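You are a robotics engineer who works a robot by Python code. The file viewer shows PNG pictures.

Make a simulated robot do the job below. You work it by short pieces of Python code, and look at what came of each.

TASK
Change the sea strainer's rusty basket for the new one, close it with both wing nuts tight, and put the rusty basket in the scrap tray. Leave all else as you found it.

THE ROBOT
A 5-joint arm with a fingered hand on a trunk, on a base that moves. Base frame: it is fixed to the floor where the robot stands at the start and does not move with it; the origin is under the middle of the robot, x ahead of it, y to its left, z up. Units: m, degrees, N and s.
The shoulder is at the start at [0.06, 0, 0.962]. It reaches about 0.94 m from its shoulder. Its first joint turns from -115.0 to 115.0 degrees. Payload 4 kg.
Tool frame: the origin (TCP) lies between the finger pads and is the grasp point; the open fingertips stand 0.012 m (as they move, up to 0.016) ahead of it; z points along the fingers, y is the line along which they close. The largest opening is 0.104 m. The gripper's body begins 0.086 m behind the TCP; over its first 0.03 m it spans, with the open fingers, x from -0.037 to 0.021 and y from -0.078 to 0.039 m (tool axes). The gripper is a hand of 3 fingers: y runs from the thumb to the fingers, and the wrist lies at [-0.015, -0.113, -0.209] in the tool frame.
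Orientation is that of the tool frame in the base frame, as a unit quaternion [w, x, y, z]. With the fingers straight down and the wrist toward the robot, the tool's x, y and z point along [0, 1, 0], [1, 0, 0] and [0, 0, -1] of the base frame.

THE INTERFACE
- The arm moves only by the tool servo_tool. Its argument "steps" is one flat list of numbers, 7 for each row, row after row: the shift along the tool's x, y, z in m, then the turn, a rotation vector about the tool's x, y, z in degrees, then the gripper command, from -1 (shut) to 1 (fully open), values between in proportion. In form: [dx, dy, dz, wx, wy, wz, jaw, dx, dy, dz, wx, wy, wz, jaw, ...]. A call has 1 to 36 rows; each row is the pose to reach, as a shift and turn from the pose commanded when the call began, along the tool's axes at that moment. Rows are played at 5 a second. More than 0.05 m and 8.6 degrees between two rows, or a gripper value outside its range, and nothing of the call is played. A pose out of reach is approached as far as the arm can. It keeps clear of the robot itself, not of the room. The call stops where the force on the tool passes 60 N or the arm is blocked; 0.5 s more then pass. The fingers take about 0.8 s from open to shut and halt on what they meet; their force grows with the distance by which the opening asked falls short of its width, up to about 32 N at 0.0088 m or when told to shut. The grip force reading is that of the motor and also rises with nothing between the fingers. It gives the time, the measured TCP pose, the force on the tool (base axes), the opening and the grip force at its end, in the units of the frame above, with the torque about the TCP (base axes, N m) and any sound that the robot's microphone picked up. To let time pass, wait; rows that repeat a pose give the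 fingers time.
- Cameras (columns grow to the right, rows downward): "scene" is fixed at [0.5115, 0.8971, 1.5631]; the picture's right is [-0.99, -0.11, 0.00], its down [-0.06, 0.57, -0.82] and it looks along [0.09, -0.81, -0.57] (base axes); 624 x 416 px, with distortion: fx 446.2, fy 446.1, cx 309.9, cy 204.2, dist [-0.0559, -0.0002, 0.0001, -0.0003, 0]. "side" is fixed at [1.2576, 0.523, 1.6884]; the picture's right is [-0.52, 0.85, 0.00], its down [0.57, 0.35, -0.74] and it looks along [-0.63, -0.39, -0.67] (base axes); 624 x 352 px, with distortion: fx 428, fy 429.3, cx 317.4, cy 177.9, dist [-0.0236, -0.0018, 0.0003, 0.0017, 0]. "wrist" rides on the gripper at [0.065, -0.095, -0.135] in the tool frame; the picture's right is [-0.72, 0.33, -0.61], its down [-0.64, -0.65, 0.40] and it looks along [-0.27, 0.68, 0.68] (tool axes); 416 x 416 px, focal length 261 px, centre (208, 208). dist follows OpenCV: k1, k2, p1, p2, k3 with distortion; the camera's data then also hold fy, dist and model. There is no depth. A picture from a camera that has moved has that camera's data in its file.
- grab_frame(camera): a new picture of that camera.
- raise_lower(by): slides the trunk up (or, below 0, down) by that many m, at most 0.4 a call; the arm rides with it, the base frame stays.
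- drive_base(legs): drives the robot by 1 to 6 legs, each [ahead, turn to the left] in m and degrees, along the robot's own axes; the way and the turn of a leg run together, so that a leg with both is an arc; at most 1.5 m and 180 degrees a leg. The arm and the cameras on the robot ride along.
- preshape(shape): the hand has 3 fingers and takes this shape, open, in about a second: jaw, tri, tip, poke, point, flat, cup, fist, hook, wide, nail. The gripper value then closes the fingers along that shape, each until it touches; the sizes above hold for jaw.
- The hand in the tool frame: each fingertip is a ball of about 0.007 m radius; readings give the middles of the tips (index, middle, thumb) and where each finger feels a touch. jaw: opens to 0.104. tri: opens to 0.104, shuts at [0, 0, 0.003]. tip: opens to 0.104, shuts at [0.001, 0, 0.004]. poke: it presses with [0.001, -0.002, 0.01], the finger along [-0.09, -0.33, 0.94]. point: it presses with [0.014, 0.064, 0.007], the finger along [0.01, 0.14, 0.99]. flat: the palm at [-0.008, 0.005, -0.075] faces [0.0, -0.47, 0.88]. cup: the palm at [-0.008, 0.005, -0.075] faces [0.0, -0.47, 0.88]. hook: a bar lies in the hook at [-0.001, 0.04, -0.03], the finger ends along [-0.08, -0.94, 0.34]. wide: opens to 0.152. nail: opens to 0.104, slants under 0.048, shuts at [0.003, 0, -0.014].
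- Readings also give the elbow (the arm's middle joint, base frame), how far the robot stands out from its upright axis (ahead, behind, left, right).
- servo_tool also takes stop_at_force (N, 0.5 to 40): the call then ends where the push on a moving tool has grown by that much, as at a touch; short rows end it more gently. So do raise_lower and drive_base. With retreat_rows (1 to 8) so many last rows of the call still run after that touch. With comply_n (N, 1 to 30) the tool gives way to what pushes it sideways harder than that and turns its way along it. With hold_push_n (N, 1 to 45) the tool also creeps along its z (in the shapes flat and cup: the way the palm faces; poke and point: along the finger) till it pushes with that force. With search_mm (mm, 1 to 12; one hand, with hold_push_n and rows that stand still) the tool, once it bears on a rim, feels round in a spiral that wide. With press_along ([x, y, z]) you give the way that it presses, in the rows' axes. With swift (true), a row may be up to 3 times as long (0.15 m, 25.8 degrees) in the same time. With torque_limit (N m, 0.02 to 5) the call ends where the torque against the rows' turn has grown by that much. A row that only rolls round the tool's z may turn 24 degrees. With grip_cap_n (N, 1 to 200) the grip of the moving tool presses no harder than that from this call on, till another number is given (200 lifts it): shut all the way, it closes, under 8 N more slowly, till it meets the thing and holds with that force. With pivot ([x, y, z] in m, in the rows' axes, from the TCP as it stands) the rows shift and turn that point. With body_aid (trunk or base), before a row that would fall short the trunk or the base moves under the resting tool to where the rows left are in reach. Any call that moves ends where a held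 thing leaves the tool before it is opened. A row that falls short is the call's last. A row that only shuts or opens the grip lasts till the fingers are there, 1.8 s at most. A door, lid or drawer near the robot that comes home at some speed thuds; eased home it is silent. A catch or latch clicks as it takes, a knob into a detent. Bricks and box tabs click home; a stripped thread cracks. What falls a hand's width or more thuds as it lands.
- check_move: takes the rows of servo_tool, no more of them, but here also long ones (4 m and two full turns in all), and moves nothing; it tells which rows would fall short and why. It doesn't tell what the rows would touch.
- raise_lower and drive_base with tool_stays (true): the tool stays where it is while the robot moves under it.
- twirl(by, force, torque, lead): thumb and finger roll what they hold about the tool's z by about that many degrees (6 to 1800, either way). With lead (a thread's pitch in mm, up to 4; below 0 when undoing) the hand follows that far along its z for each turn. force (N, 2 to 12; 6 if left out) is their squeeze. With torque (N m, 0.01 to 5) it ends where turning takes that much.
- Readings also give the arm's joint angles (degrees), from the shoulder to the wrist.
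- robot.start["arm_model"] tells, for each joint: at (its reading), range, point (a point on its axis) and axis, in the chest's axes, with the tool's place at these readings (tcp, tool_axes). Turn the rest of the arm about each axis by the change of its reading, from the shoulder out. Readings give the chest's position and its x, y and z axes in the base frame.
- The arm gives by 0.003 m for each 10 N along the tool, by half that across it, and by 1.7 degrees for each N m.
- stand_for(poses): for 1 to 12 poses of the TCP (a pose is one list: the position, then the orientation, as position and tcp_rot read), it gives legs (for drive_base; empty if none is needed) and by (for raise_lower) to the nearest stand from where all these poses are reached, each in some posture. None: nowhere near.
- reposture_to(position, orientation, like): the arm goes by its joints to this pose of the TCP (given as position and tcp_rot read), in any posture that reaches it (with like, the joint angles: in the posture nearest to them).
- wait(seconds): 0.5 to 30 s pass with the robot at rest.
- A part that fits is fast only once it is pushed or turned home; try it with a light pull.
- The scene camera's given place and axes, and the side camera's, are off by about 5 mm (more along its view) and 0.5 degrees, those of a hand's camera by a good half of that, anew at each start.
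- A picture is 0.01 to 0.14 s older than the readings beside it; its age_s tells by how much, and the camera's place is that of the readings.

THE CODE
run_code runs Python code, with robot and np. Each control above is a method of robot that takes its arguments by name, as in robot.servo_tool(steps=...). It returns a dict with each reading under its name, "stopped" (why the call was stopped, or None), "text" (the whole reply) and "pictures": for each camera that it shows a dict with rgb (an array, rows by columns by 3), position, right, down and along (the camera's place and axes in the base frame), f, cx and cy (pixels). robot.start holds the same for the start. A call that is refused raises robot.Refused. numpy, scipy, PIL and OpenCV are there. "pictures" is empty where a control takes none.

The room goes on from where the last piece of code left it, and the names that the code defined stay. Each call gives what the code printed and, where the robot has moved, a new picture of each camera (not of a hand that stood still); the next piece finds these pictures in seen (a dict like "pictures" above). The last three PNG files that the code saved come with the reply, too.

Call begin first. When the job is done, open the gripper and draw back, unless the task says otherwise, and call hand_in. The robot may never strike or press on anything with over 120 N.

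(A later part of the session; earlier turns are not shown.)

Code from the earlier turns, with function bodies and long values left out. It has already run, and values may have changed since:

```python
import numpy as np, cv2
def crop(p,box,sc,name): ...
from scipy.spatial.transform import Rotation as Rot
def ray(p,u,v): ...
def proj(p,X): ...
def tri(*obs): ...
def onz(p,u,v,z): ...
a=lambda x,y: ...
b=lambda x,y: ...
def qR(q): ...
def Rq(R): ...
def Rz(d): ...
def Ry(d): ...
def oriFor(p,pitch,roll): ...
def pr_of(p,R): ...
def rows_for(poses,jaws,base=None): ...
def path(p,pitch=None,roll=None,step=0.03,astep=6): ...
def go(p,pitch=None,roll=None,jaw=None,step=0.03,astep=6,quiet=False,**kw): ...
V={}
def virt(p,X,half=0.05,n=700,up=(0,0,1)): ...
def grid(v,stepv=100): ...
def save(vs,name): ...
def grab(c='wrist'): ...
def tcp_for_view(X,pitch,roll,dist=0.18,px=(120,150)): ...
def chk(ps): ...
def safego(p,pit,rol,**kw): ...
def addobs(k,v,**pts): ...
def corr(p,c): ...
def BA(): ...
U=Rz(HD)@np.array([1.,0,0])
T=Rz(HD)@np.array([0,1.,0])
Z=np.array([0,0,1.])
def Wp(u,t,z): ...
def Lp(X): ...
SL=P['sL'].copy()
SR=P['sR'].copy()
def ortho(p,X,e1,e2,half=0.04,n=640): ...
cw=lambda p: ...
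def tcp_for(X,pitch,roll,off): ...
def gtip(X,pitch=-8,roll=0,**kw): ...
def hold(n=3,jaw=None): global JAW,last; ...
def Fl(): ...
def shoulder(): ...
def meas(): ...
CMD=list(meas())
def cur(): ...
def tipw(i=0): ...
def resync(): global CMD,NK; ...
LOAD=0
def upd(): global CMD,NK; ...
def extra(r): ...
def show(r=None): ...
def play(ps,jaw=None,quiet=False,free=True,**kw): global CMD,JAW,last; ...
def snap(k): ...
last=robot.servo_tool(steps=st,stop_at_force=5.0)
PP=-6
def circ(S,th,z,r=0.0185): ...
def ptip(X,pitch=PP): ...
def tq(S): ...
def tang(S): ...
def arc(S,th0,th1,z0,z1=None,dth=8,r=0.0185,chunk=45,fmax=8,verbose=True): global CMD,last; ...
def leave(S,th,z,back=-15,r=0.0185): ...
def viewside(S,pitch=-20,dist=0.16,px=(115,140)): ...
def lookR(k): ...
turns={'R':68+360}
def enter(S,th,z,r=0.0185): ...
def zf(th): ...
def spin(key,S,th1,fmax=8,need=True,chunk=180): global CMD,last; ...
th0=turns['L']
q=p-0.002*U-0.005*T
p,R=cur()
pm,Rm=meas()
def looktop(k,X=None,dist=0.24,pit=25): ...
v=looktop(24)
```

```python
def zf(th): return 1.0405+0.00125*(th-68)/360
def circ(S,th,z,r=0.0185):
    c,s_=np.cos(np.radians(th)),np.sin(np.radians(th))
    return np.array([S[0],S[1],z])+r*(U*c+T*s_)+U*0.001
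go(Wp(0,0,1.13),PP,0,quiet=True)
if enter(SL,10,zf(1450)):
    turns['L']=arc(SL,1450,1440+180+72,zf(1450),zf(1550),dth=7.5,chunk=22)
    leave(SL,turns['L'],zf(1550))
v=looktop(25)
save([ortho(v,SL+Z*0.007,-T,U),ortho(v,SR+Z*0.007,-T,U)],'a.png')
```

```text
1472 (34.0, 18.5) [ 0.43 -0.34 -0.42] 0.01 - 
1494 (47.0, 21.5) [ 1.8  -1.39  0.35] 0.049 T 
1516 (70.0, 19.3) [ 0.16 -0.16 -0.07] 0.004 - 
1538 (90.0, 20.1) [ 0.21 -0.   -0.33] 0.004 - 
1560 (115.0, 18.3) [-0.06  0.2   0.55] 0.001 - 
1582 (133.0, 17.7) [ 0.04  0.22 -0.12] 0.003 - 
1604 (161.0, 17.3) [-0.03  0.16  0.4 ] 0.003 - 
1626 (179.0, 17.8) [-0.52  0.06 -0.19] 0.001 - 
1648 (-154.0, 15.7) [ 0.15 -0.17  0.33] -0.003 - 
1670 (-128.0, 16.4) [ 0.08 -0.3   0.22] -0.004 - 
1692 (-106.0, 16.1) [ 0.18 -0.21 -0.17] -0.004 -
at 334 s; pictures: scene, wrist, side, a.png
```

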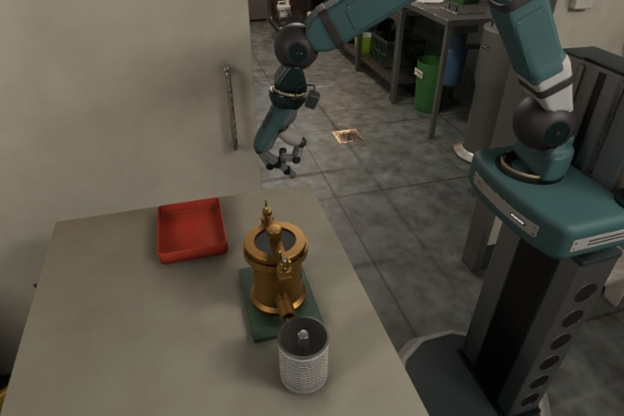

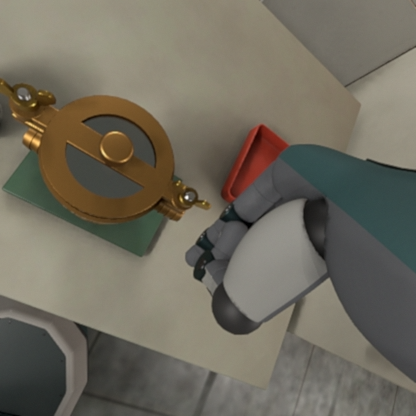

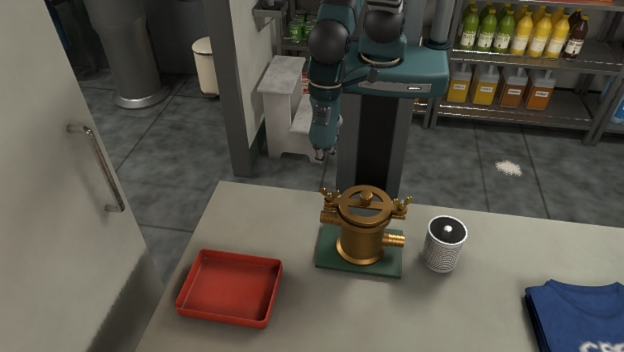

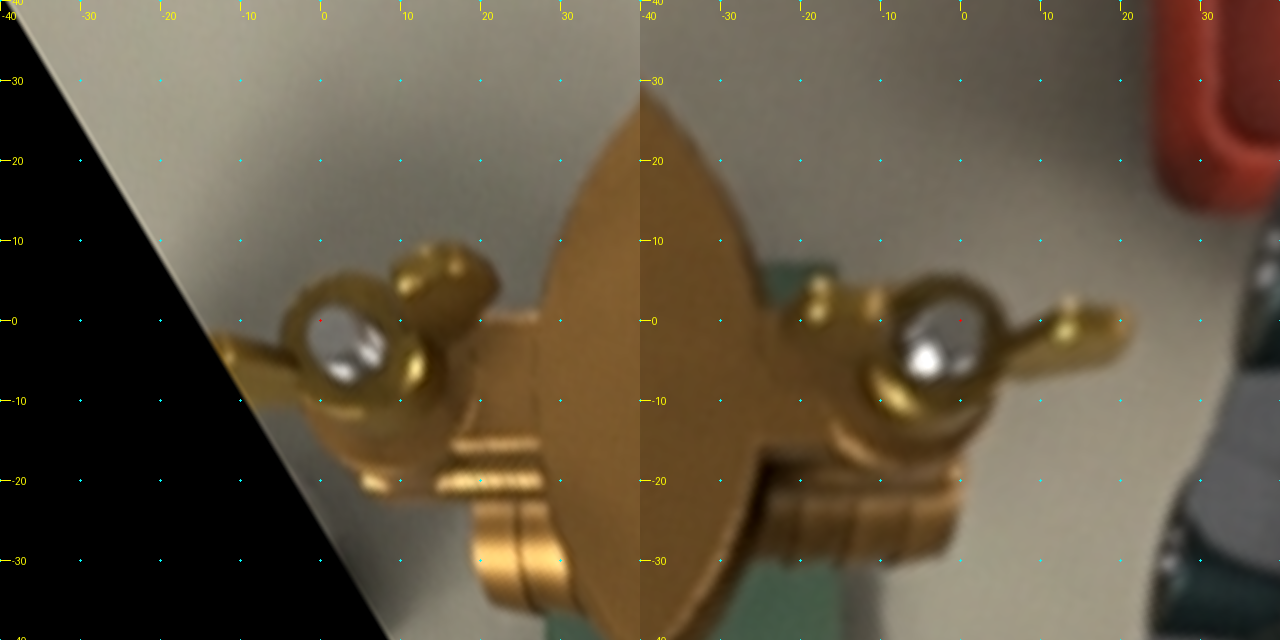

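```python
go(Wp(0,-0.078,1.13),0,0,quiet=True)
for sh in('tri','jaw','tip'):
    last=robot.preshape(shape=sh)
    for j in(0,-0.3,-0.5,-0.65,-0.8):
        hold(4,j);print(sh,j,last['grip_width'],last['fingertips'])
```

```text
tri 0 0.052 [[0.0089, 0.0339, 0.0037], [-0.0096, 0.0323, 0.0043], [0.0002, -0.0339, 0.0027]]
tri -0.3 0.0366 [[0.0087, 0.0254, 0.0039], [-0.0089, 0.0249, 0.002], [0.0002, -0.0258, 0.0029]]
tri -0.5 0.0244 [[0.0095, 0.0195, 0.0041], [-0.0089, 0.0198, 0.0039], [0.0003, -0.0215, 0.0032]]
tri -0.65 0.019 [[0.0103, 0.0159, 0.0034], [-0.0086, 0.0163, 0.0044], [0.0002, -0.0164, 0.0028]]
tri -0.8 0.011 [[0.0081, 0.0117, 0.0042], [-0.009, 0.0128, 0.0035], [0.0002, -0.0127, 0.0035]]
jaw 0 0.0521 [[0.006, 0.0334, 0.0042], [-0.0109, 0.0335, 0.004], [-0.0008, -0.0343, 0.0024]]
jaw -0.3 0.0369 [[0.0061, 0.0254, 0.0038], [-0.0111, 0.0253, 0.0045], [0.0, -0.0268, 0.0031]]
jaw -0.5 0.025 [[0.006, 0.0203, 0.0041], [-0.0106, 0.0202, 0.0044], [-0.0004, -0.0216, 0.0035]]
jaw -0.65 0.0183 [[0.0059, 0.0154, 0.0034], [-0.0107, 0.0156, 0.0045], [0.0003, -0.017, 0.0036]]
jaw -0.8 0.011 [[0.0067, 0.0122, 0.0044], [-0.0114, 0.0117, 0.0042], [-0.0002, -0.0124, 0.0033]]
tip 0 0.0505 [[0.0009, 0.033, 0.0035], [-0.0091, -0.0038, -0.0474], [0.0002, -0.0337, 0.0035]]
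tip -0.3 0.0359 [[0.0001, 0.0252, 0.0044], [-0.0089, -0.0045, -0.0473], [-0.0003, -0.0254, 0.0024]]
tip -0.5 0.0266 [[0.0001, 0.0199, 0.0043], [-0.0089, -0.0045, -0.0473], [-0.0003, -0.0204, 0.0029]]
tip -0.65 0.0187 [[0.0003, 0.0159, 0.0035], [-0.0089, -0.0045, -0.0473], [-0.0001, -0.017, 0.0033]]
tip -0.8 0.0083 [[0.0005, 0.0115, 0.0045], [-0.0089, -0.0045, -0.0473], [0.0002, -0.0125, 0.0024]]
at 362 s; pictures: scene, wrist, side
```

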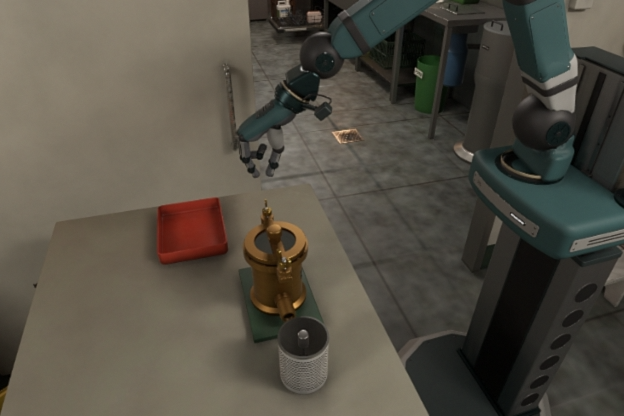

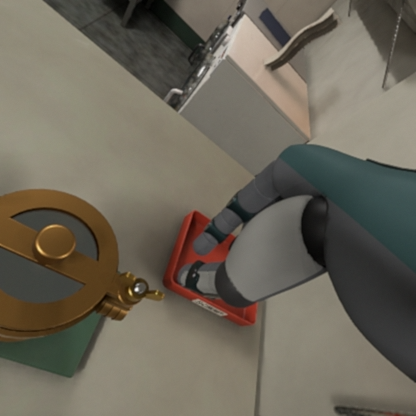

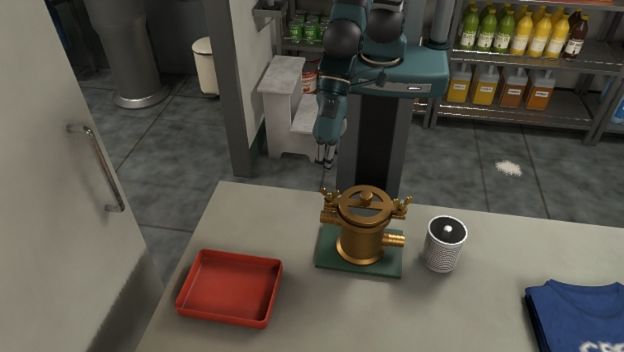

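```python
last=robot.preshape(shape='tri');hold(5,-0.25)
def settle(n=3):
    # small free-air moves to average the pose estimate
    p,R=cur()
    for i in range(n):
        play([(p+Z*0.004*((i+1)%2 if i<n-1 else 0),R)]*2,quiet=True)
def down(p,zs,pitch=0,fmax=3,roll=0):
    for z in zs:
        q=np.array([p[0],p[1],z]);ps=path(q,pitch,roll,step=0.006);ps+=[ps[-1]]*2
        play(ps,quiet=True)
        if np.linalg.norm(Fl()+[0,0,LOAD])>fmax: print('contact at',z,Fl());return False
    return True
go([SR[0],SR[1],1.09],0,0,quiet=True);settle(4)
ok=down(SR,[1.07,1.058,1.05,1.045,1.041]);show()
def look3(X,name,half=0.05,n=500):
    w=cw(grab());save([virt(grab('scene'),np.array(X)+[0.003,0,0.004],half,n),virt(grab('side'),np.array(X)+[0.003,0,0.004],half,n),virt(w,X,half*0.8,n)],name);return w
look3(SR,'a.png')
if ok:
    last=robot.servo_tool(steps=[0,0,0,0,0,0,-1]*6,grip_cap_n=6);JAW=-1;hold(4);show();print(last['fingertips'])
    look3(SR,'b.png')
```

```text
t 372.8 pos [-0.0009 -0.0776  1.042 ] cmd [-0.0002 -0.0774  1.0412] pr [-0.4 -0.1] F [-0.03 -0.24 -0.02] M [0.0, -0.01, 0.02] w 0.0391 gf 0.1  
t 376.3 pos [-0.0008 -0.0776  1.0421] cmd [-0.0002 -0.0774  1.0412] pr [-0.4 -0.1] F [-0.37  0.09 -0.2 ] M [-0.01, -0.02, 0.0] w 0.0128 gf 6.4  ['touch: [[0.0063, 0.0058, 0.004], [-0.0053, 0.0069, 0.0045], [-0.0014, -0.0099, 0.0027]]']
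[[0.0095, 0.0114, 0.0037], [-0.0077, 0.0119, 0.0038], [0.0012, -0.0145, 0.0025]]
at 376 s; pictures: scene, wrist, side, a.png, b.png
```

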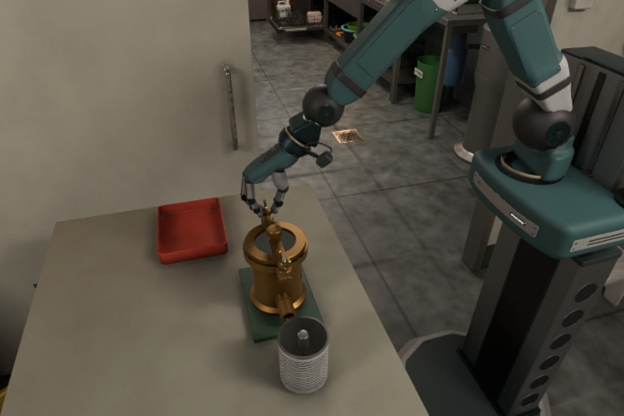

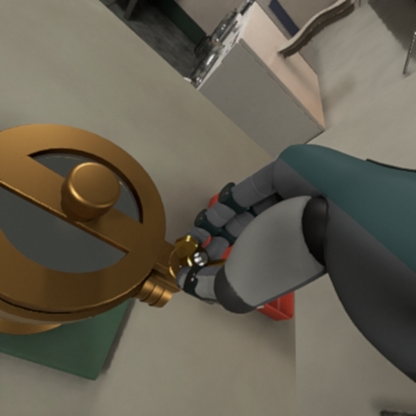

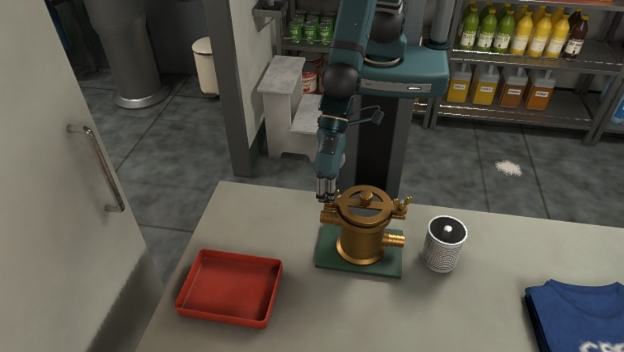

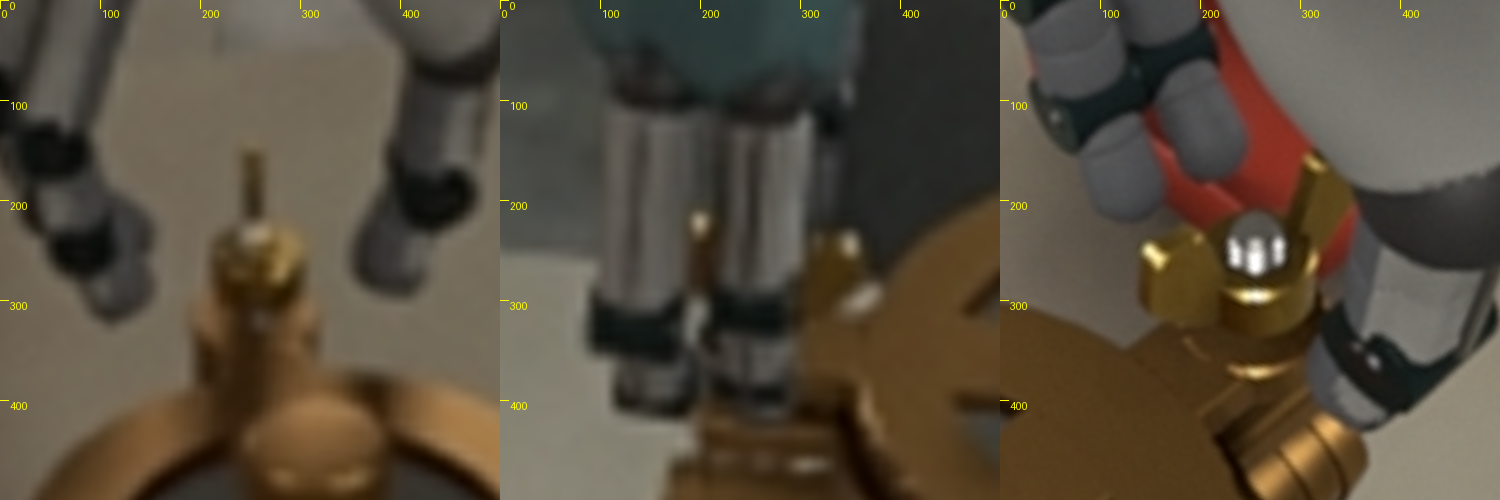

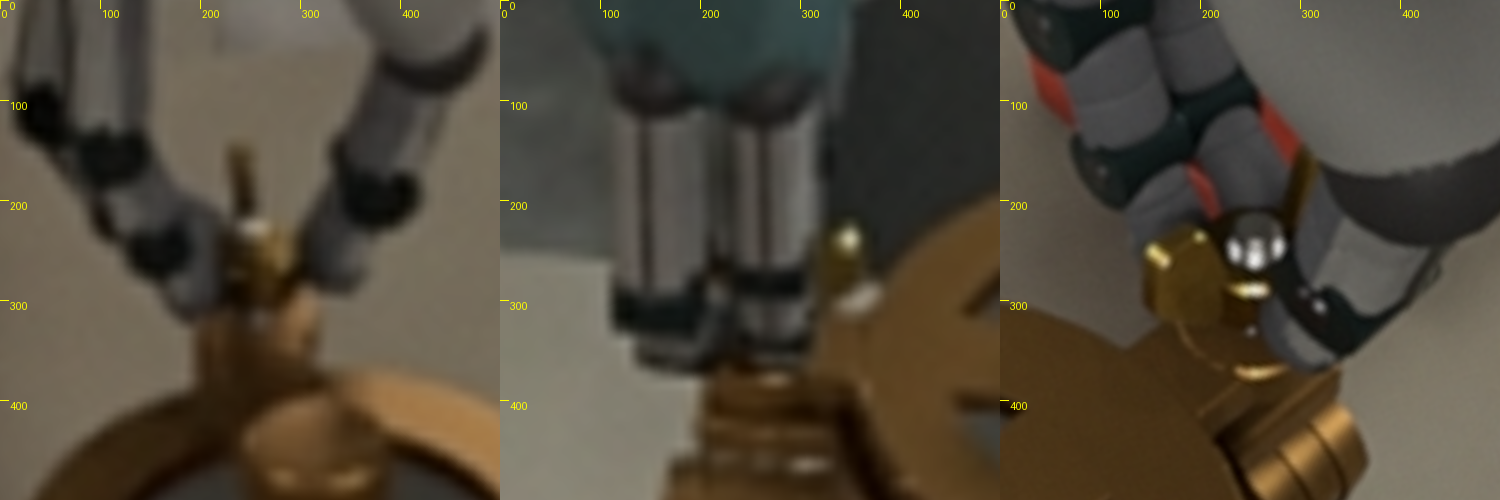

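```python
REF={}
def keep(k): REF[k]=dict(cmd=cur(),meas=meas(),tips=np.array(last['fingertips']),touch=last.get('touch'),img=grab())
keep('R_on')
def up(dzs,fmax=4,verbose=True):
    p,R=cur()
    for dz in dzs:
        ps=path(p+Z*dz,step=0.004);ps=[(q,R) for q,_ in ps];ps+=[ps[-1]]*2
        play(ps,quiet=True,free=False) if not verbose else None
        if verbose:
            globals()['last']=robot.servo_tool(steps=rows_for(ps,[JAW]*len(ps)));CMD[0]=ps[-1][0];CMD[1]=R
            print(dz,Lp(last['position']),Fl(),last['grip_width'],last['stopped'] or '',[e for e in extra(last) if not e.startswith('touch')] or '')
        if np.linalg.norm(Fl()+[0,0,LOAD])>fmax: return False
    return True
ok=up([0.002,0.005,0.009,0.014,0.019,0.024,0.03])
print(ok,last['fingertips'],last.get('touch'));keep('R_up')
look3(SR+Z*0.015,'a.png')
```

```text
0.002 [-0.     -0.0774  1.044 ] [-0.15 -0.11  0.07] 0.0128  
0.005 [-0.0007 -0.077   1.0454] [-0.05 -0.36 -0.27] 0.0112  
0.009 [-0.0002 -0.0769  1.0507] [ 0.59  0.38 -0.34] 0.0132  
0.014 [ 0.     -0.0777  1.0558] [-0.33  0.19  0.15] 0.0112  
0.019 [ 0.0004 -0.0774  1.0599] [-0.22 -0.18  0.  ] 0.0113  
0.024 [-0.0015 -0.0774  1.0658] [-0.31  0.21 -0.2 ] 0.0097  
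0.03 [-0.0011 -0.0773  1.0698] [-0.39  0.24 -0.05] 0.0094  
True [[0.009, 0.0099, 0.0046], [-0.0082, 0.0111, 0.0037], [0.0002, -0.0159, 0.0036]] [[0.0047, 0.0062, 0.0039], [-0.0049, 0.0073, 0.0043], [-0.0011, -0.0097, 0.0036]]
at 383 s; pictures: scene, wrist, side, a.png
```

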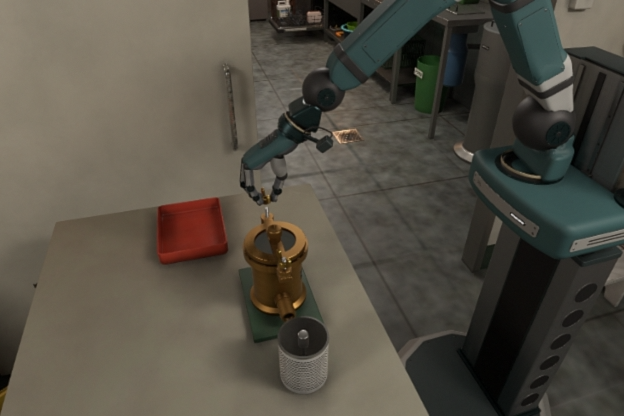

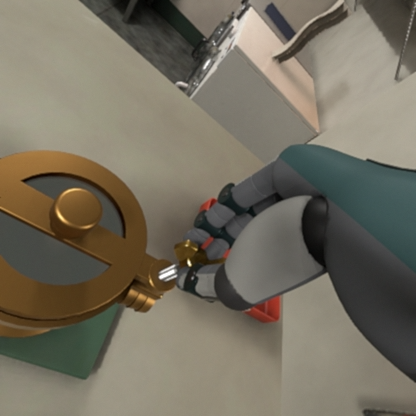

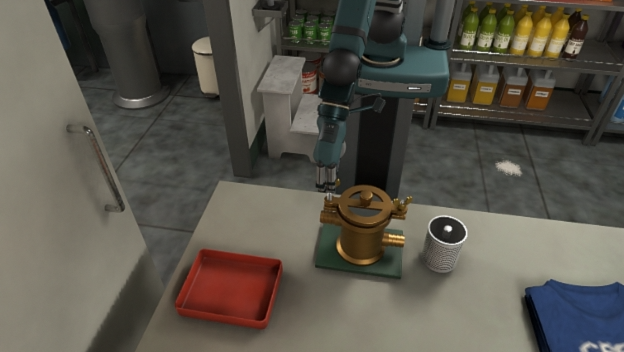

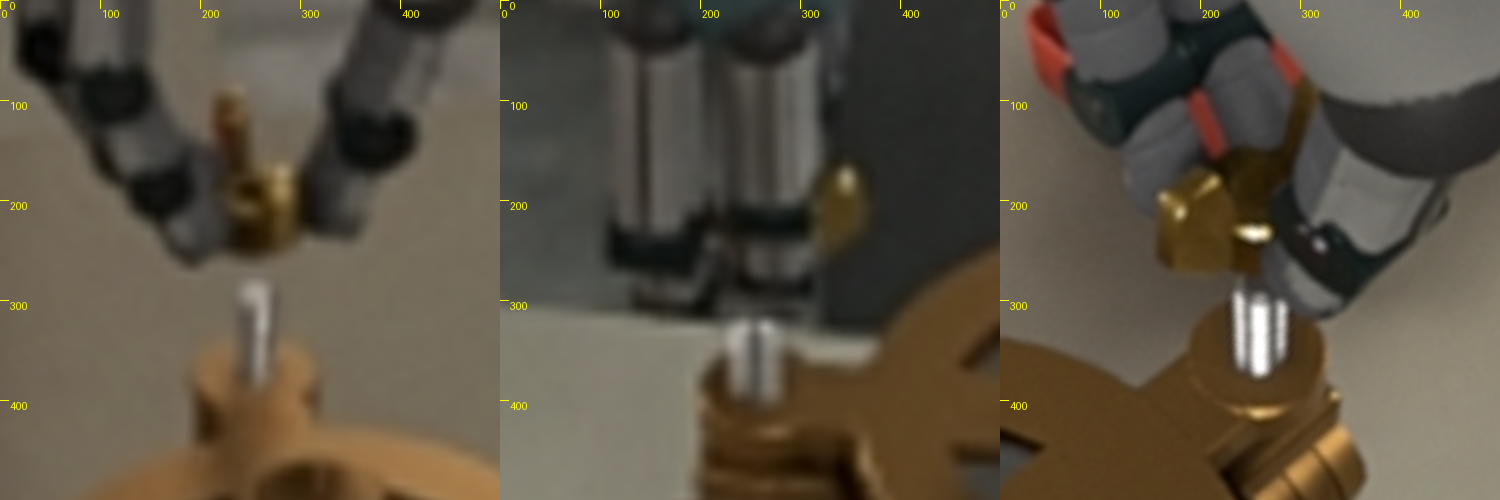

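```python
NR=Wp(-0.105,-0.135,0)
go([SR[0],SR[1],1.09],0,0,quiet=True,step=0.01)
go([NR[0],NR[1],1.09],0,0,quiet=True,step=0.015)
go([NR[0],NR[1],0.91],0,0,step=0.02)
def guard_down(p,z0,z1,dz=0.002,fmax=1.5,pitch=0,roll=0,R=None):
    global last
    z=z0
    while z>=z1-1e-6:
        q=np.array([p[0],p[1],z]);Rr=oriFor(q,pitch,roll) if R is None else R
        last=robot.servo_tool(steps=rows_for([(q,Rr)]*3,[JAW]*3));CMD[0]=q;CMD[1]=Rr
        if last['stopped']: print(last['stopped']);resync();return z
        if Fl()[2]+LOAD>fmax or np.hypot(*Fl()[:2])>max(3,fmax):
            print('contact z',round(z,4),Lp(last['position']),Fl());return z
        z-=dz
    print('no contact to',z1,Fl());return None
zc=guard_down(NR,0.898,0.86);show();print(last['fingertips'])
look3(cur()[0],'a.png')
```

```text
t 383.3 pos [ 0.0001 -0.0771  1.0914] cmd [-0.0001 -0.0773  1.0902] pr [ 0.2 -0.1] F [ 0.63 -0.05 -0.9 ] M [0.01, -0.02, -0.01] w 0.0094 gf 6.4  ['touch: [[0.0047, 0.0062, 0.0039], [-0.0051, 0.0066, 0.0043], [-0.0006, -0.0086, 0.0031]]']
t 385.7 pos [-0.1071 -0.1364  1.0885] cmd [-0.1053 -0.1352  1.0898] pr [-0.1 -0.4] F [-0.05  0.13 -1.3 ] M [-0.03, -0.04, 0.0] w 0.0094 gf 5.9  ['touch: [[0.0052, 0.0059, 0.0041], [-0.0054, 0.0067, 0.0039], [-0.0003, -0.0088, 0.0034]]']
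t 388.0 pos [-0.1053 -0.1344  0.9078] cmd [-0.105  -0.1349  0.9097] pr [ 0.1 -0. ] F [-0.63  0.05  0.1 ] M [-0.01, 0.01, 0.03] w 0.0094 gf 5.8  ['touch: [[0.0044, 0.0068, 0.0042], [-0.0051, 0.0072, 0.0042], [-0.0001, -0.0093, 0.003]]']
contact z 0.87 [-0.1044 -0.1351  0.8723] [ 0.58 -0.5   4.17]
t 398.7 pos [-0.1044 -0.1351  0.8723] cmd [-0.105 -0.135  0.87 ] pr [-0.1 -0.1] F [ 0.58 -0.5   4.17] M [0.01, 0.02, 0.01] w 0.0095 gf 5.4  ['touch: [[0.005, 0.0072, 0.0039], [-0.0055, 0.0082, 0.0046], [0.0011, -0.0125, 0.0068]]']
[[0.0085, 0.011, 0.0043], [-0.0082, 0.0111, 0.0037], [0.0002, -0.0148, 0.0032]]
at 399 s; pictures: scene, wrist, side, a.png
```

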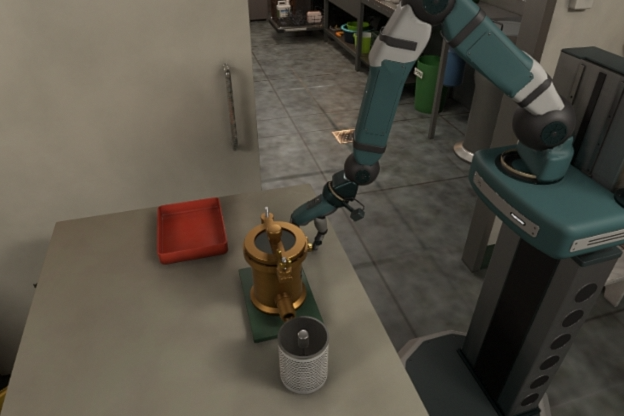

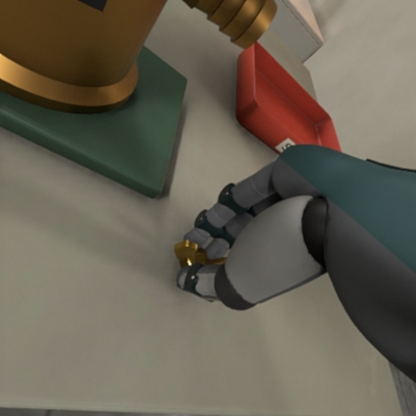

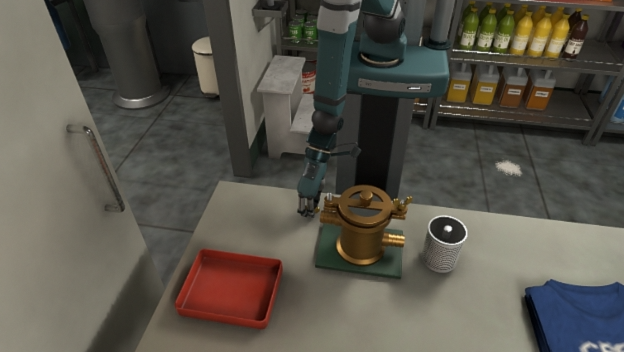

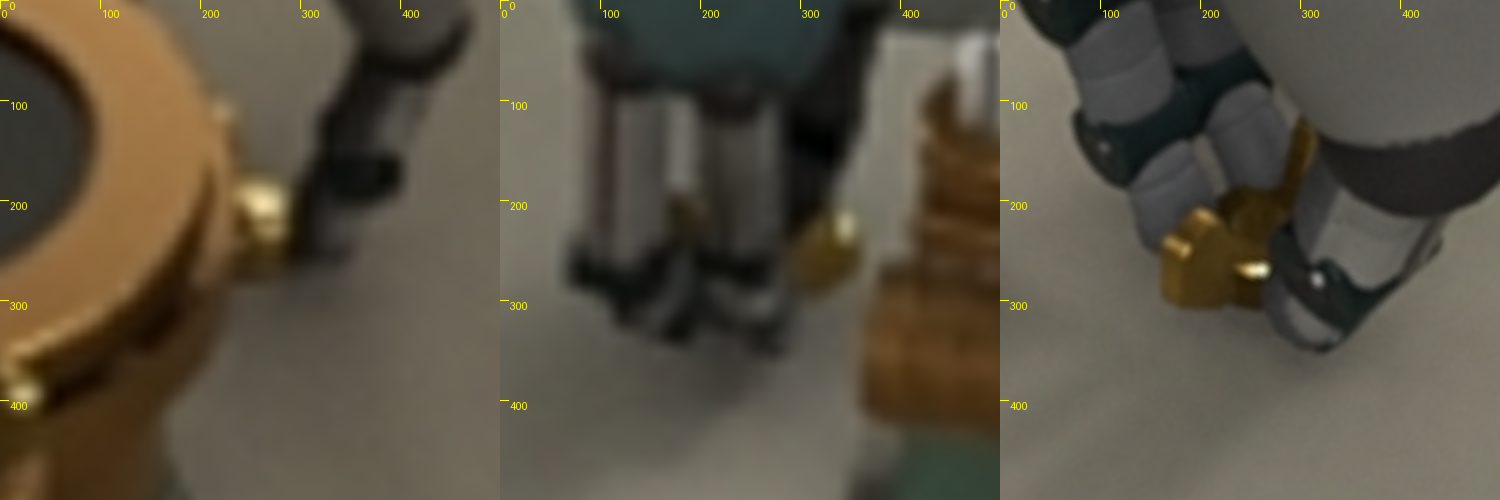

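```python
ZT=0.860
p,R=cur();play([(p+Z*0.0012,R)]*2,free=False,quiet=True);keep('R_down')
def opento(js):
    global last,JAW
    st=[]
    for j in js: st+=[0,0,0,0,0,0,j]
    last=robot.servo_tool(steps=st);JAW=js[-1]
opento([-0.75,-0.65,-0.55,-0.45,-0.35,-0.25,-0.25]);show()
look3(cur()[0],'a.png');keep('R_rel')
go(p+Z*0.04,0,0,step=0.008);look3(p,'b.png')
```

```text
t 399.2 pos [-0.1043 -0.1351  0.8724] cmd [-0.105  -0.135   0.8712] pr [ 0.1 -0.1] F [-0.87 -1.04  0.6 ] M [0.0, 0.0, 0.01] w 0.0094 gf 5.6  ['touch: [[0.0045, 0.0067, 0.0043], [-0.0045, 0.0068, 0.0036], [-0.0007, -0.0095, 0.0047]]']
t 402.0 pos [-0.1044 -0.135   0.8722] cmd [-0.105  -0.135   0.8712] pr [-0.1 -0.1] F [0.07 0.01 0.34] M [-0.01, -0.02, -0.01] w 0.0379 gf 0.0  
t 403.4 pos [-0.1066 -0.1345  0.9097] cmd [-0.1052 -0.1349  0.91  ] pr [-0.1 -0.1] F [-0.34  0.47  0.7 ] M [0.0, -0.02, -0.04] w 0.0379 gf 0.0
at 403 s; pictures: scene, wrist, side, a.png, b.png
```

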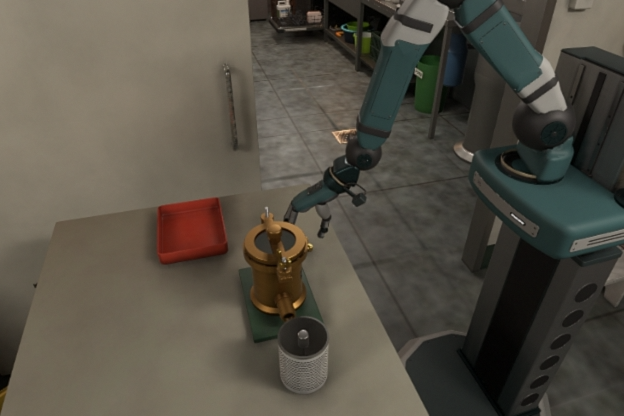

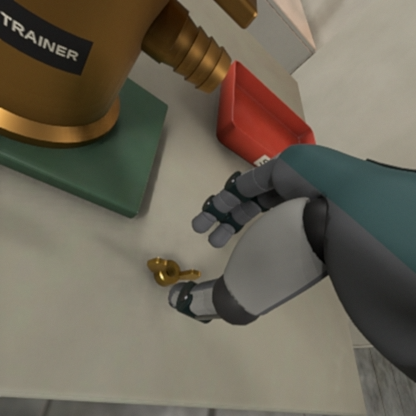

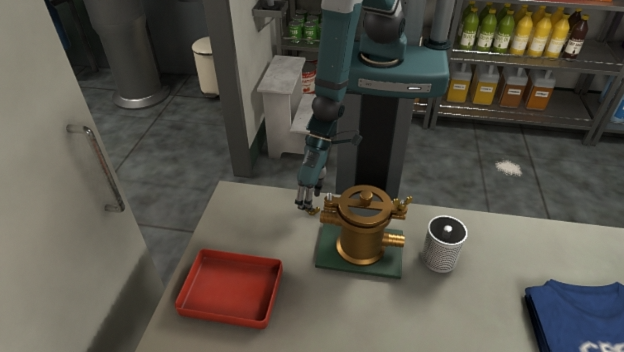

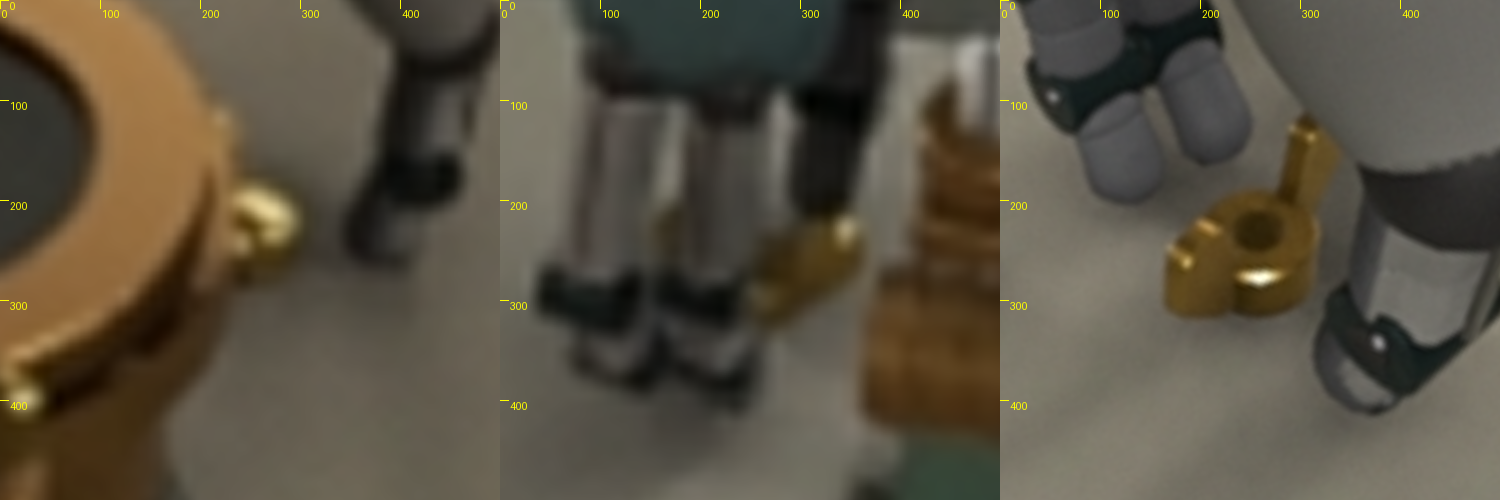

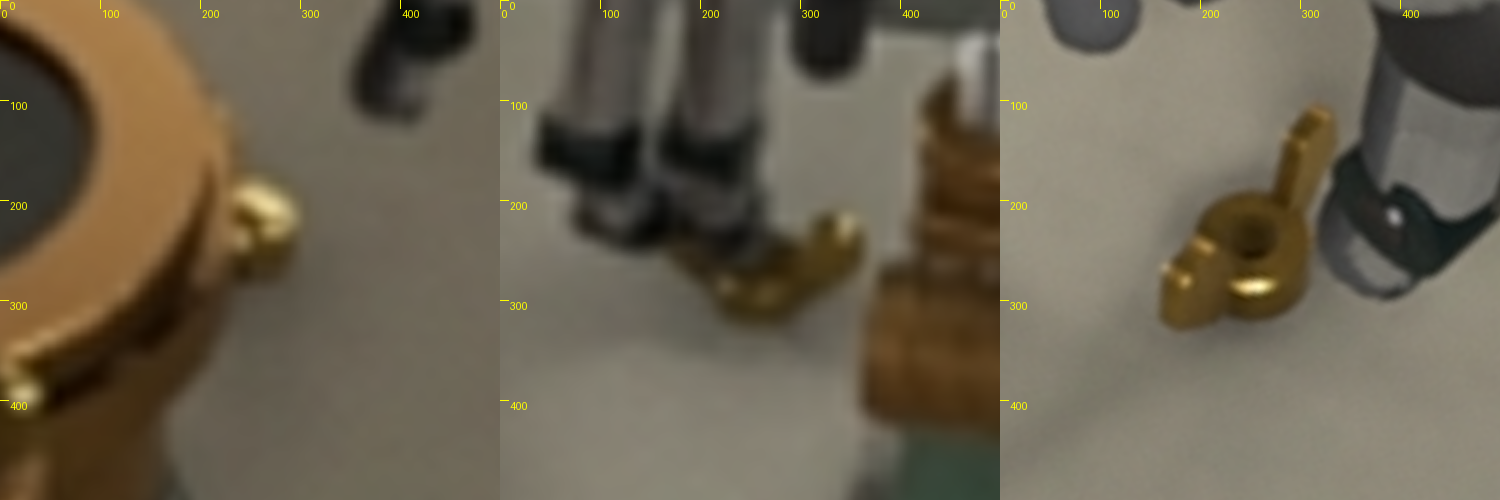

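```python
go([NR[0],NR[1],1.10],0,0,quiet=True)
go([SL[0],SL[1],1.10],0,0,quiet=True);settle(4)
ok=down(SL,[1.07,1.058,1.05,1.045,1.041]);show()
look3(SL,'a.png')
def grip(cap=6,n=6):
    global last,JAW
    last=robot.servo_tool(steps=[0,0,0,0,0,0,-1]*n,grip_cap_n=cap);JAW=-1;hold(4);show();print(last['fingertips'])
if ok:
    grip();keep('L_on')
    ok=up([0.002,0.005,0.009,0.014,0.019,0.024,0.03]);keep('L_up')
    look3(SL+Z*0.015,'b.png')
```

```text
t 416.0 pos [0.     0.0785 1.0413] cmd [-0.0001  0.0781  1.041 ] pr [-0.   0.2] F [ 0.1  -0.16 -0.34] M [-0.04, 0.01, -0.02] w 0.0379 gf 0.1  
t 419.5 pos [0.0002 0.077  1.0404] cmd [-0.0001  0.0781  1.041 ] pr [-0.   0.1] F [2.46 0.   0.01] M [0.02, -0.03, -0.01] w 0.0112 gf 6.2  ['touch: [[0.006, 0.0084, 0.0037], [-0.0051, 0.0085, 0.0044], [0.0003, -0.0079, 0.0029]]']
[[0.0096, 0.0119, 0.0042], [-0.008, 0.0116, 0.0041], [0.0004, -0.0138, 0.0034]]
0.002 [0.0004 0.0779 1.0432] [1.34 0.56 0.36] 0.0112  
0.005 [-0.0004  0.0788  1.045 ] [ 1.43 -0.19 -0.89] 0.0116  
0.009 [-0.      0.0778  1.0496] [ 0.78 -0.14 -0.49] 0.0109  
0.014 [-0.0001  0.0782  1.055 ] [ 0.34  0.15 -0.14] 0.0108  
0.019 [-0.0008  0.0769  1.0594] [-0.    0.14 -0.07] 0.0108  
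0.024 [0.0005 0.0782 1.066 ] [-0.14  0.1  -0.51] 0.0108  
0.03 [0.0001 0.0769 1.0712] [0.07 0.08 0.05] 0.0108
at 426 s; pictures: scene, wrist, side, a.png, b.png
```

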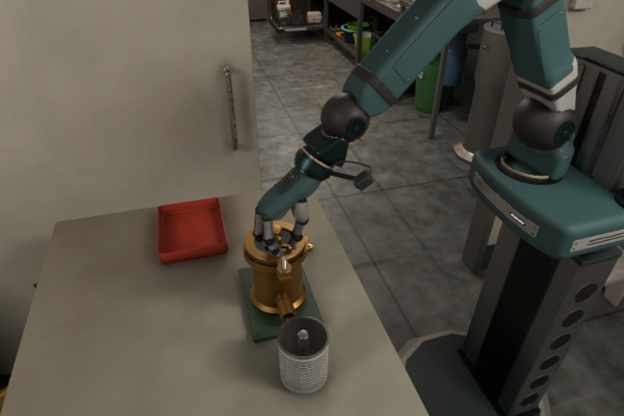

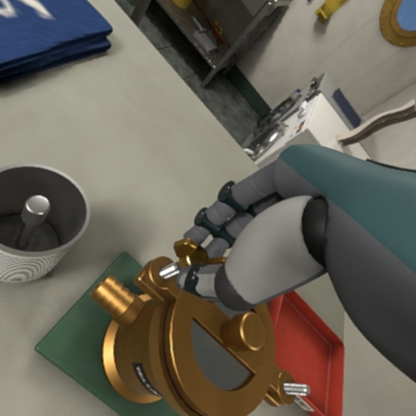

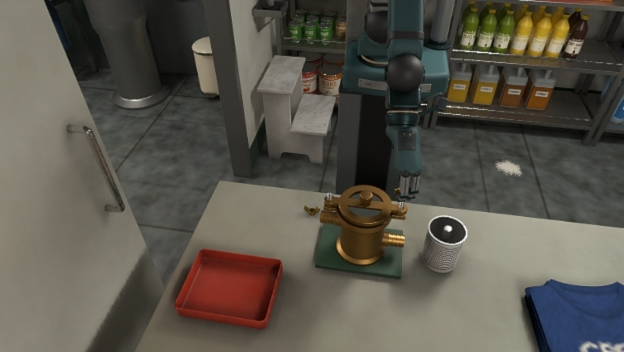

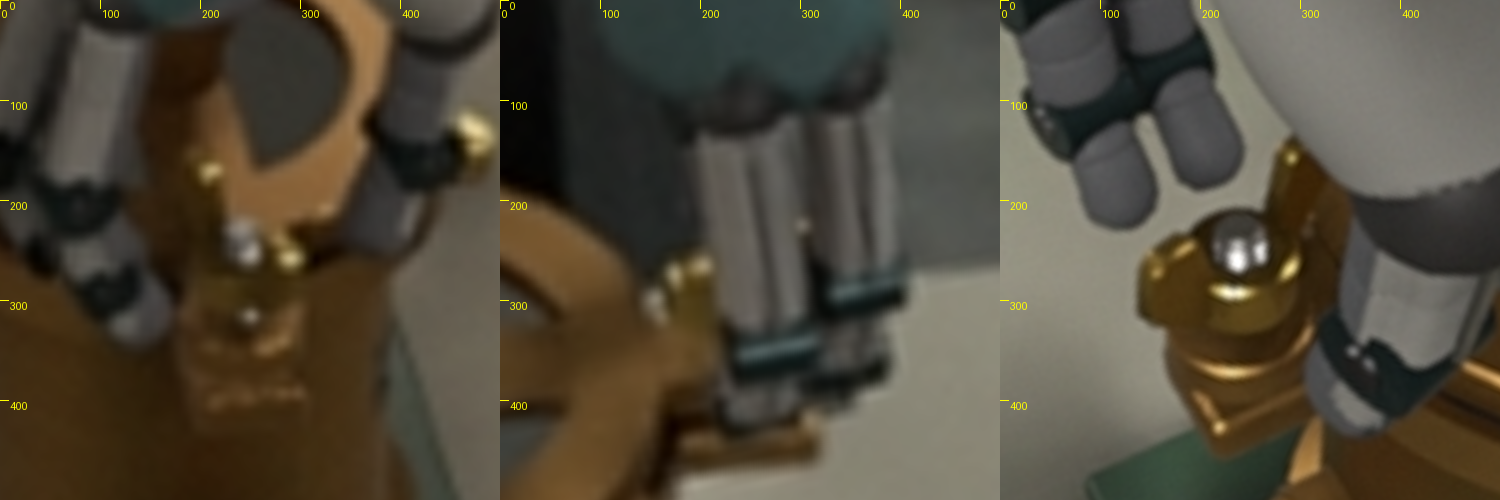

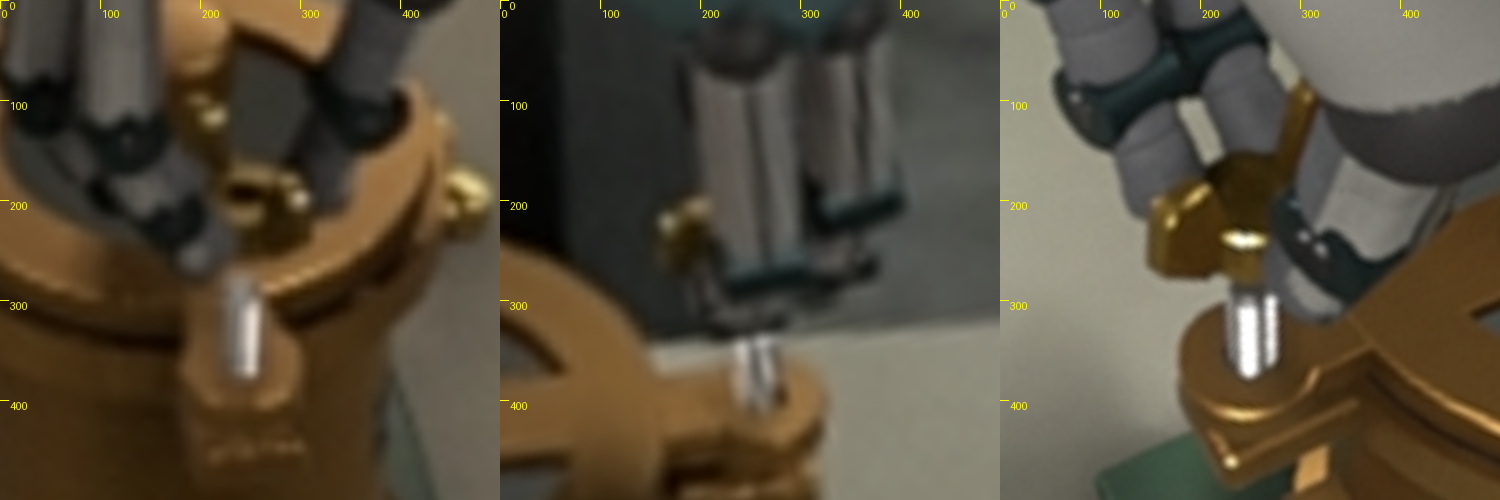

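```python
NL=Wp(-0.11,0.115,0)
go([SL[0],SL[1],1.09],0,0,quiet=True,step=0.01)
go([NL[0],NL[1],1.09],0,0,quiet=True,step=0.015)
go([NL[0],NL[1],0.90],0,0,step=0.02);go([NL[0],NL[1],0.882],0,0,step=0.01,quiet=True)
zc=guard_down(NL,0.878,0.866,dz=0.001,fmax=1.2);keep('L_down')
opento([-0.75,-0.65,-0.55,-0.45,-0.35,-0.25,-0.25]);show();keep('L_rel')
p,R=cur();look3(p,'a.png')
go(p+Z*0.04,0,0,step=0.008);look3(p,'b.png')
```

```text
t 426.8 pos [-0.0008  0.0781  1.0902] cmd [-0.0002  0.078   1.09  ] pr [ 0.  -0.1] F [ 0.24 -0.97  0.1 ] M [-0.01, 0.02, 0.01] w 0.0108 gf 4.1  ['touch: [[0.0055, 0.0079, 0.0044], [-0.0067, 0.0069, 0.0042], [-0.0008, -0.0092, 0.0029]]']
t 428.8 pos [-0.1111  0.1133  1.0892] cmd [-0.1102  0.1147  1.0899] pr [-0.1 -0.1] F [ 0.62  0.17 -0.3 ] M [0.01, 0.01, 0.01] w 0.0097 gf 4.1  ['touch: [[0.0061, 0.0078, 0.0048], [-0.0057, 0.0071, 0.004], [-0.0013, -0.0088, 0.0038]]']
t 431.1 pos [-0.1094  0.116   0.9012] cmd [-0.1099  0.1152  0.9002] pr [0.1 0.2] F [-0.21  0.52 -0.2 ] M [-0.01, 0.03, 0.01] w 0.0097 gf 4.5  ['touch: [[0.0051, 0.008, 0.0034], [-0.0058, 0.0065, 0.0039], [-0.0005, -0.0083, 0.0036]]']
t 432.0 pos [-0.11    0.1152  0.8834] cmd [-0.11    0.115   0.8822] pr [0.1 0.1] F [ 0.54 -0.01  0.1 ] M [0.03, 0.0, -0.02] w 0.0097 gf 3.9  ['touch: [[0.0062, 0.0079, 0.0037], [-0.0059, 0.0072, 0.0034], [-0.0008, -0.0096, 0.0026]]']
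contact z 0.872 [-0.1117  0.1153  0.8722] [ 0.36 -0.43  1.96]
t 439.5 pos [-0.112   0.1153  0.8717] cmd [-0.11   0.115  0.872] pr [-0.1  0.1] F [-0.03 -0.15  0.79] M [0.05, -0.03, 0.0] w 0.0405 gf 0.0  
t 441.1 pos [-0.11    0.1139  0.9125] cmd [-0.11    0.1148  0.9121] pr [ 0.  -0.1] F [-0.07 -0.95 -0.9 ] M [-0.04, 0.01, -0.03] w 0.0402 gf 0.0
at 441 s; pictures: scene, wrist, side, a.png, b.png
```

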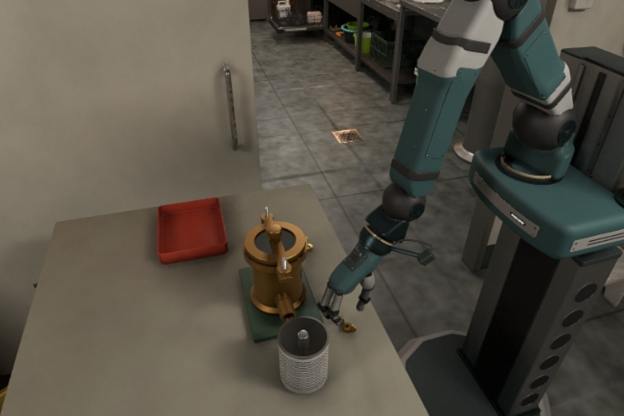

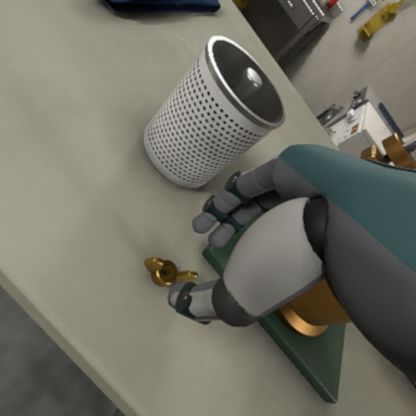

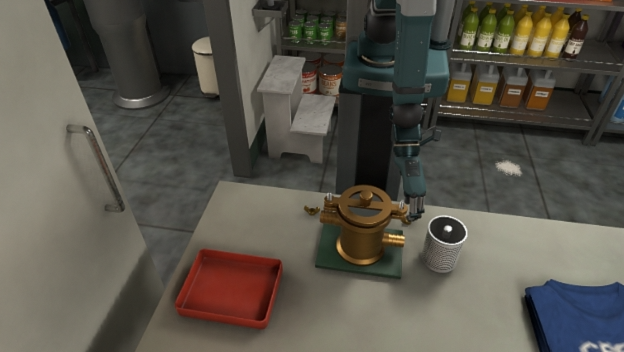

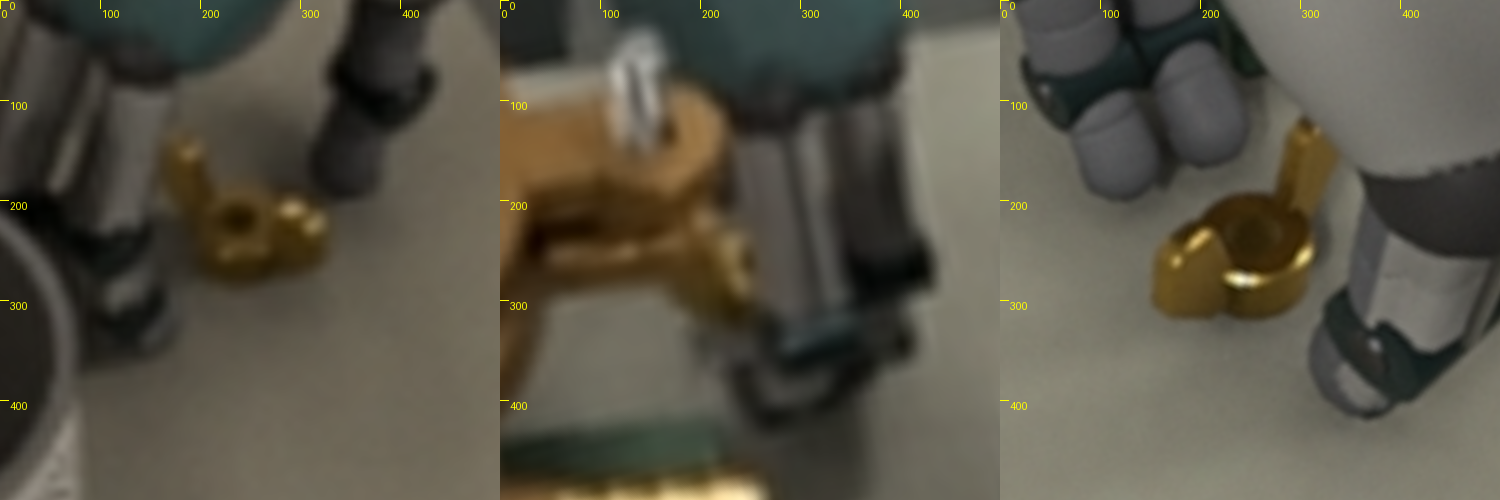

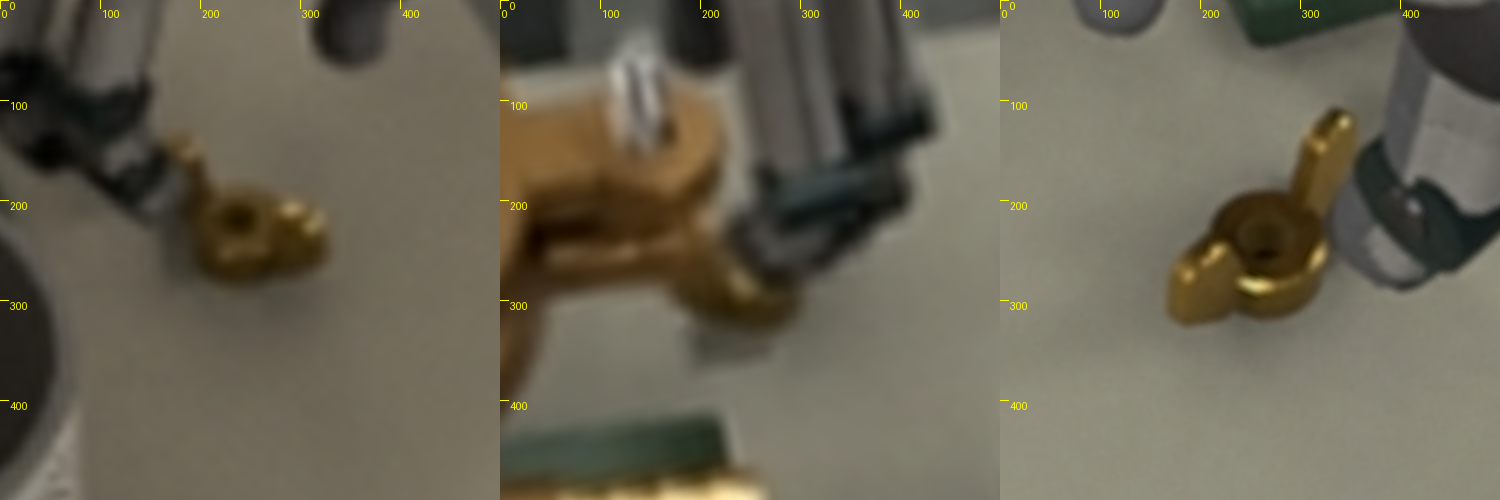

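```python
go(Wp(-0.14,0.115,0.95),0,0,quiet=True)
go(Wp(-0.14,0.115,1.12),0,0,quiet=True)
p=tcp_for_view(Wp(0,0,1.04),-25,0,0.22,(110,130));print(Lp(p))
go(Wp(-0.10,-0.09,1.12),-25,0,quiet=True)
safego(Wp(-0.10,-0.09,1.03),-25,0);hold(2);snap(30)
go(Wp(-0.10,-0.09,1.12),-10,0,quiet=True)
v=looktop(31,SL,0.22,30);v2=looktop(32,SR,0.22,30)
save([ortho(cw(V[30]),Wp(0,0,1.04),-T,Z,0.04,500),ortho(v,Wp(0,0.0777,1.0255),-T,U,0.025,500),ortho(v2,Wp(0,-0.0777,1.0255),-T,U,0.025,500)],'a.png')
```

```text
[-0.0799 -0.0876  1.0371]
SKIP would fall short: row 3 (row 3: joint 3 at its end (1 is at the shoulder); short by 0.031 m and 0.0 degrees; another posture of the arm reaches the last pose; with body_aid the robot looks for a place from which the rows are in reach)
at 452 s; pictures: scene, wrist, side, a.png
```

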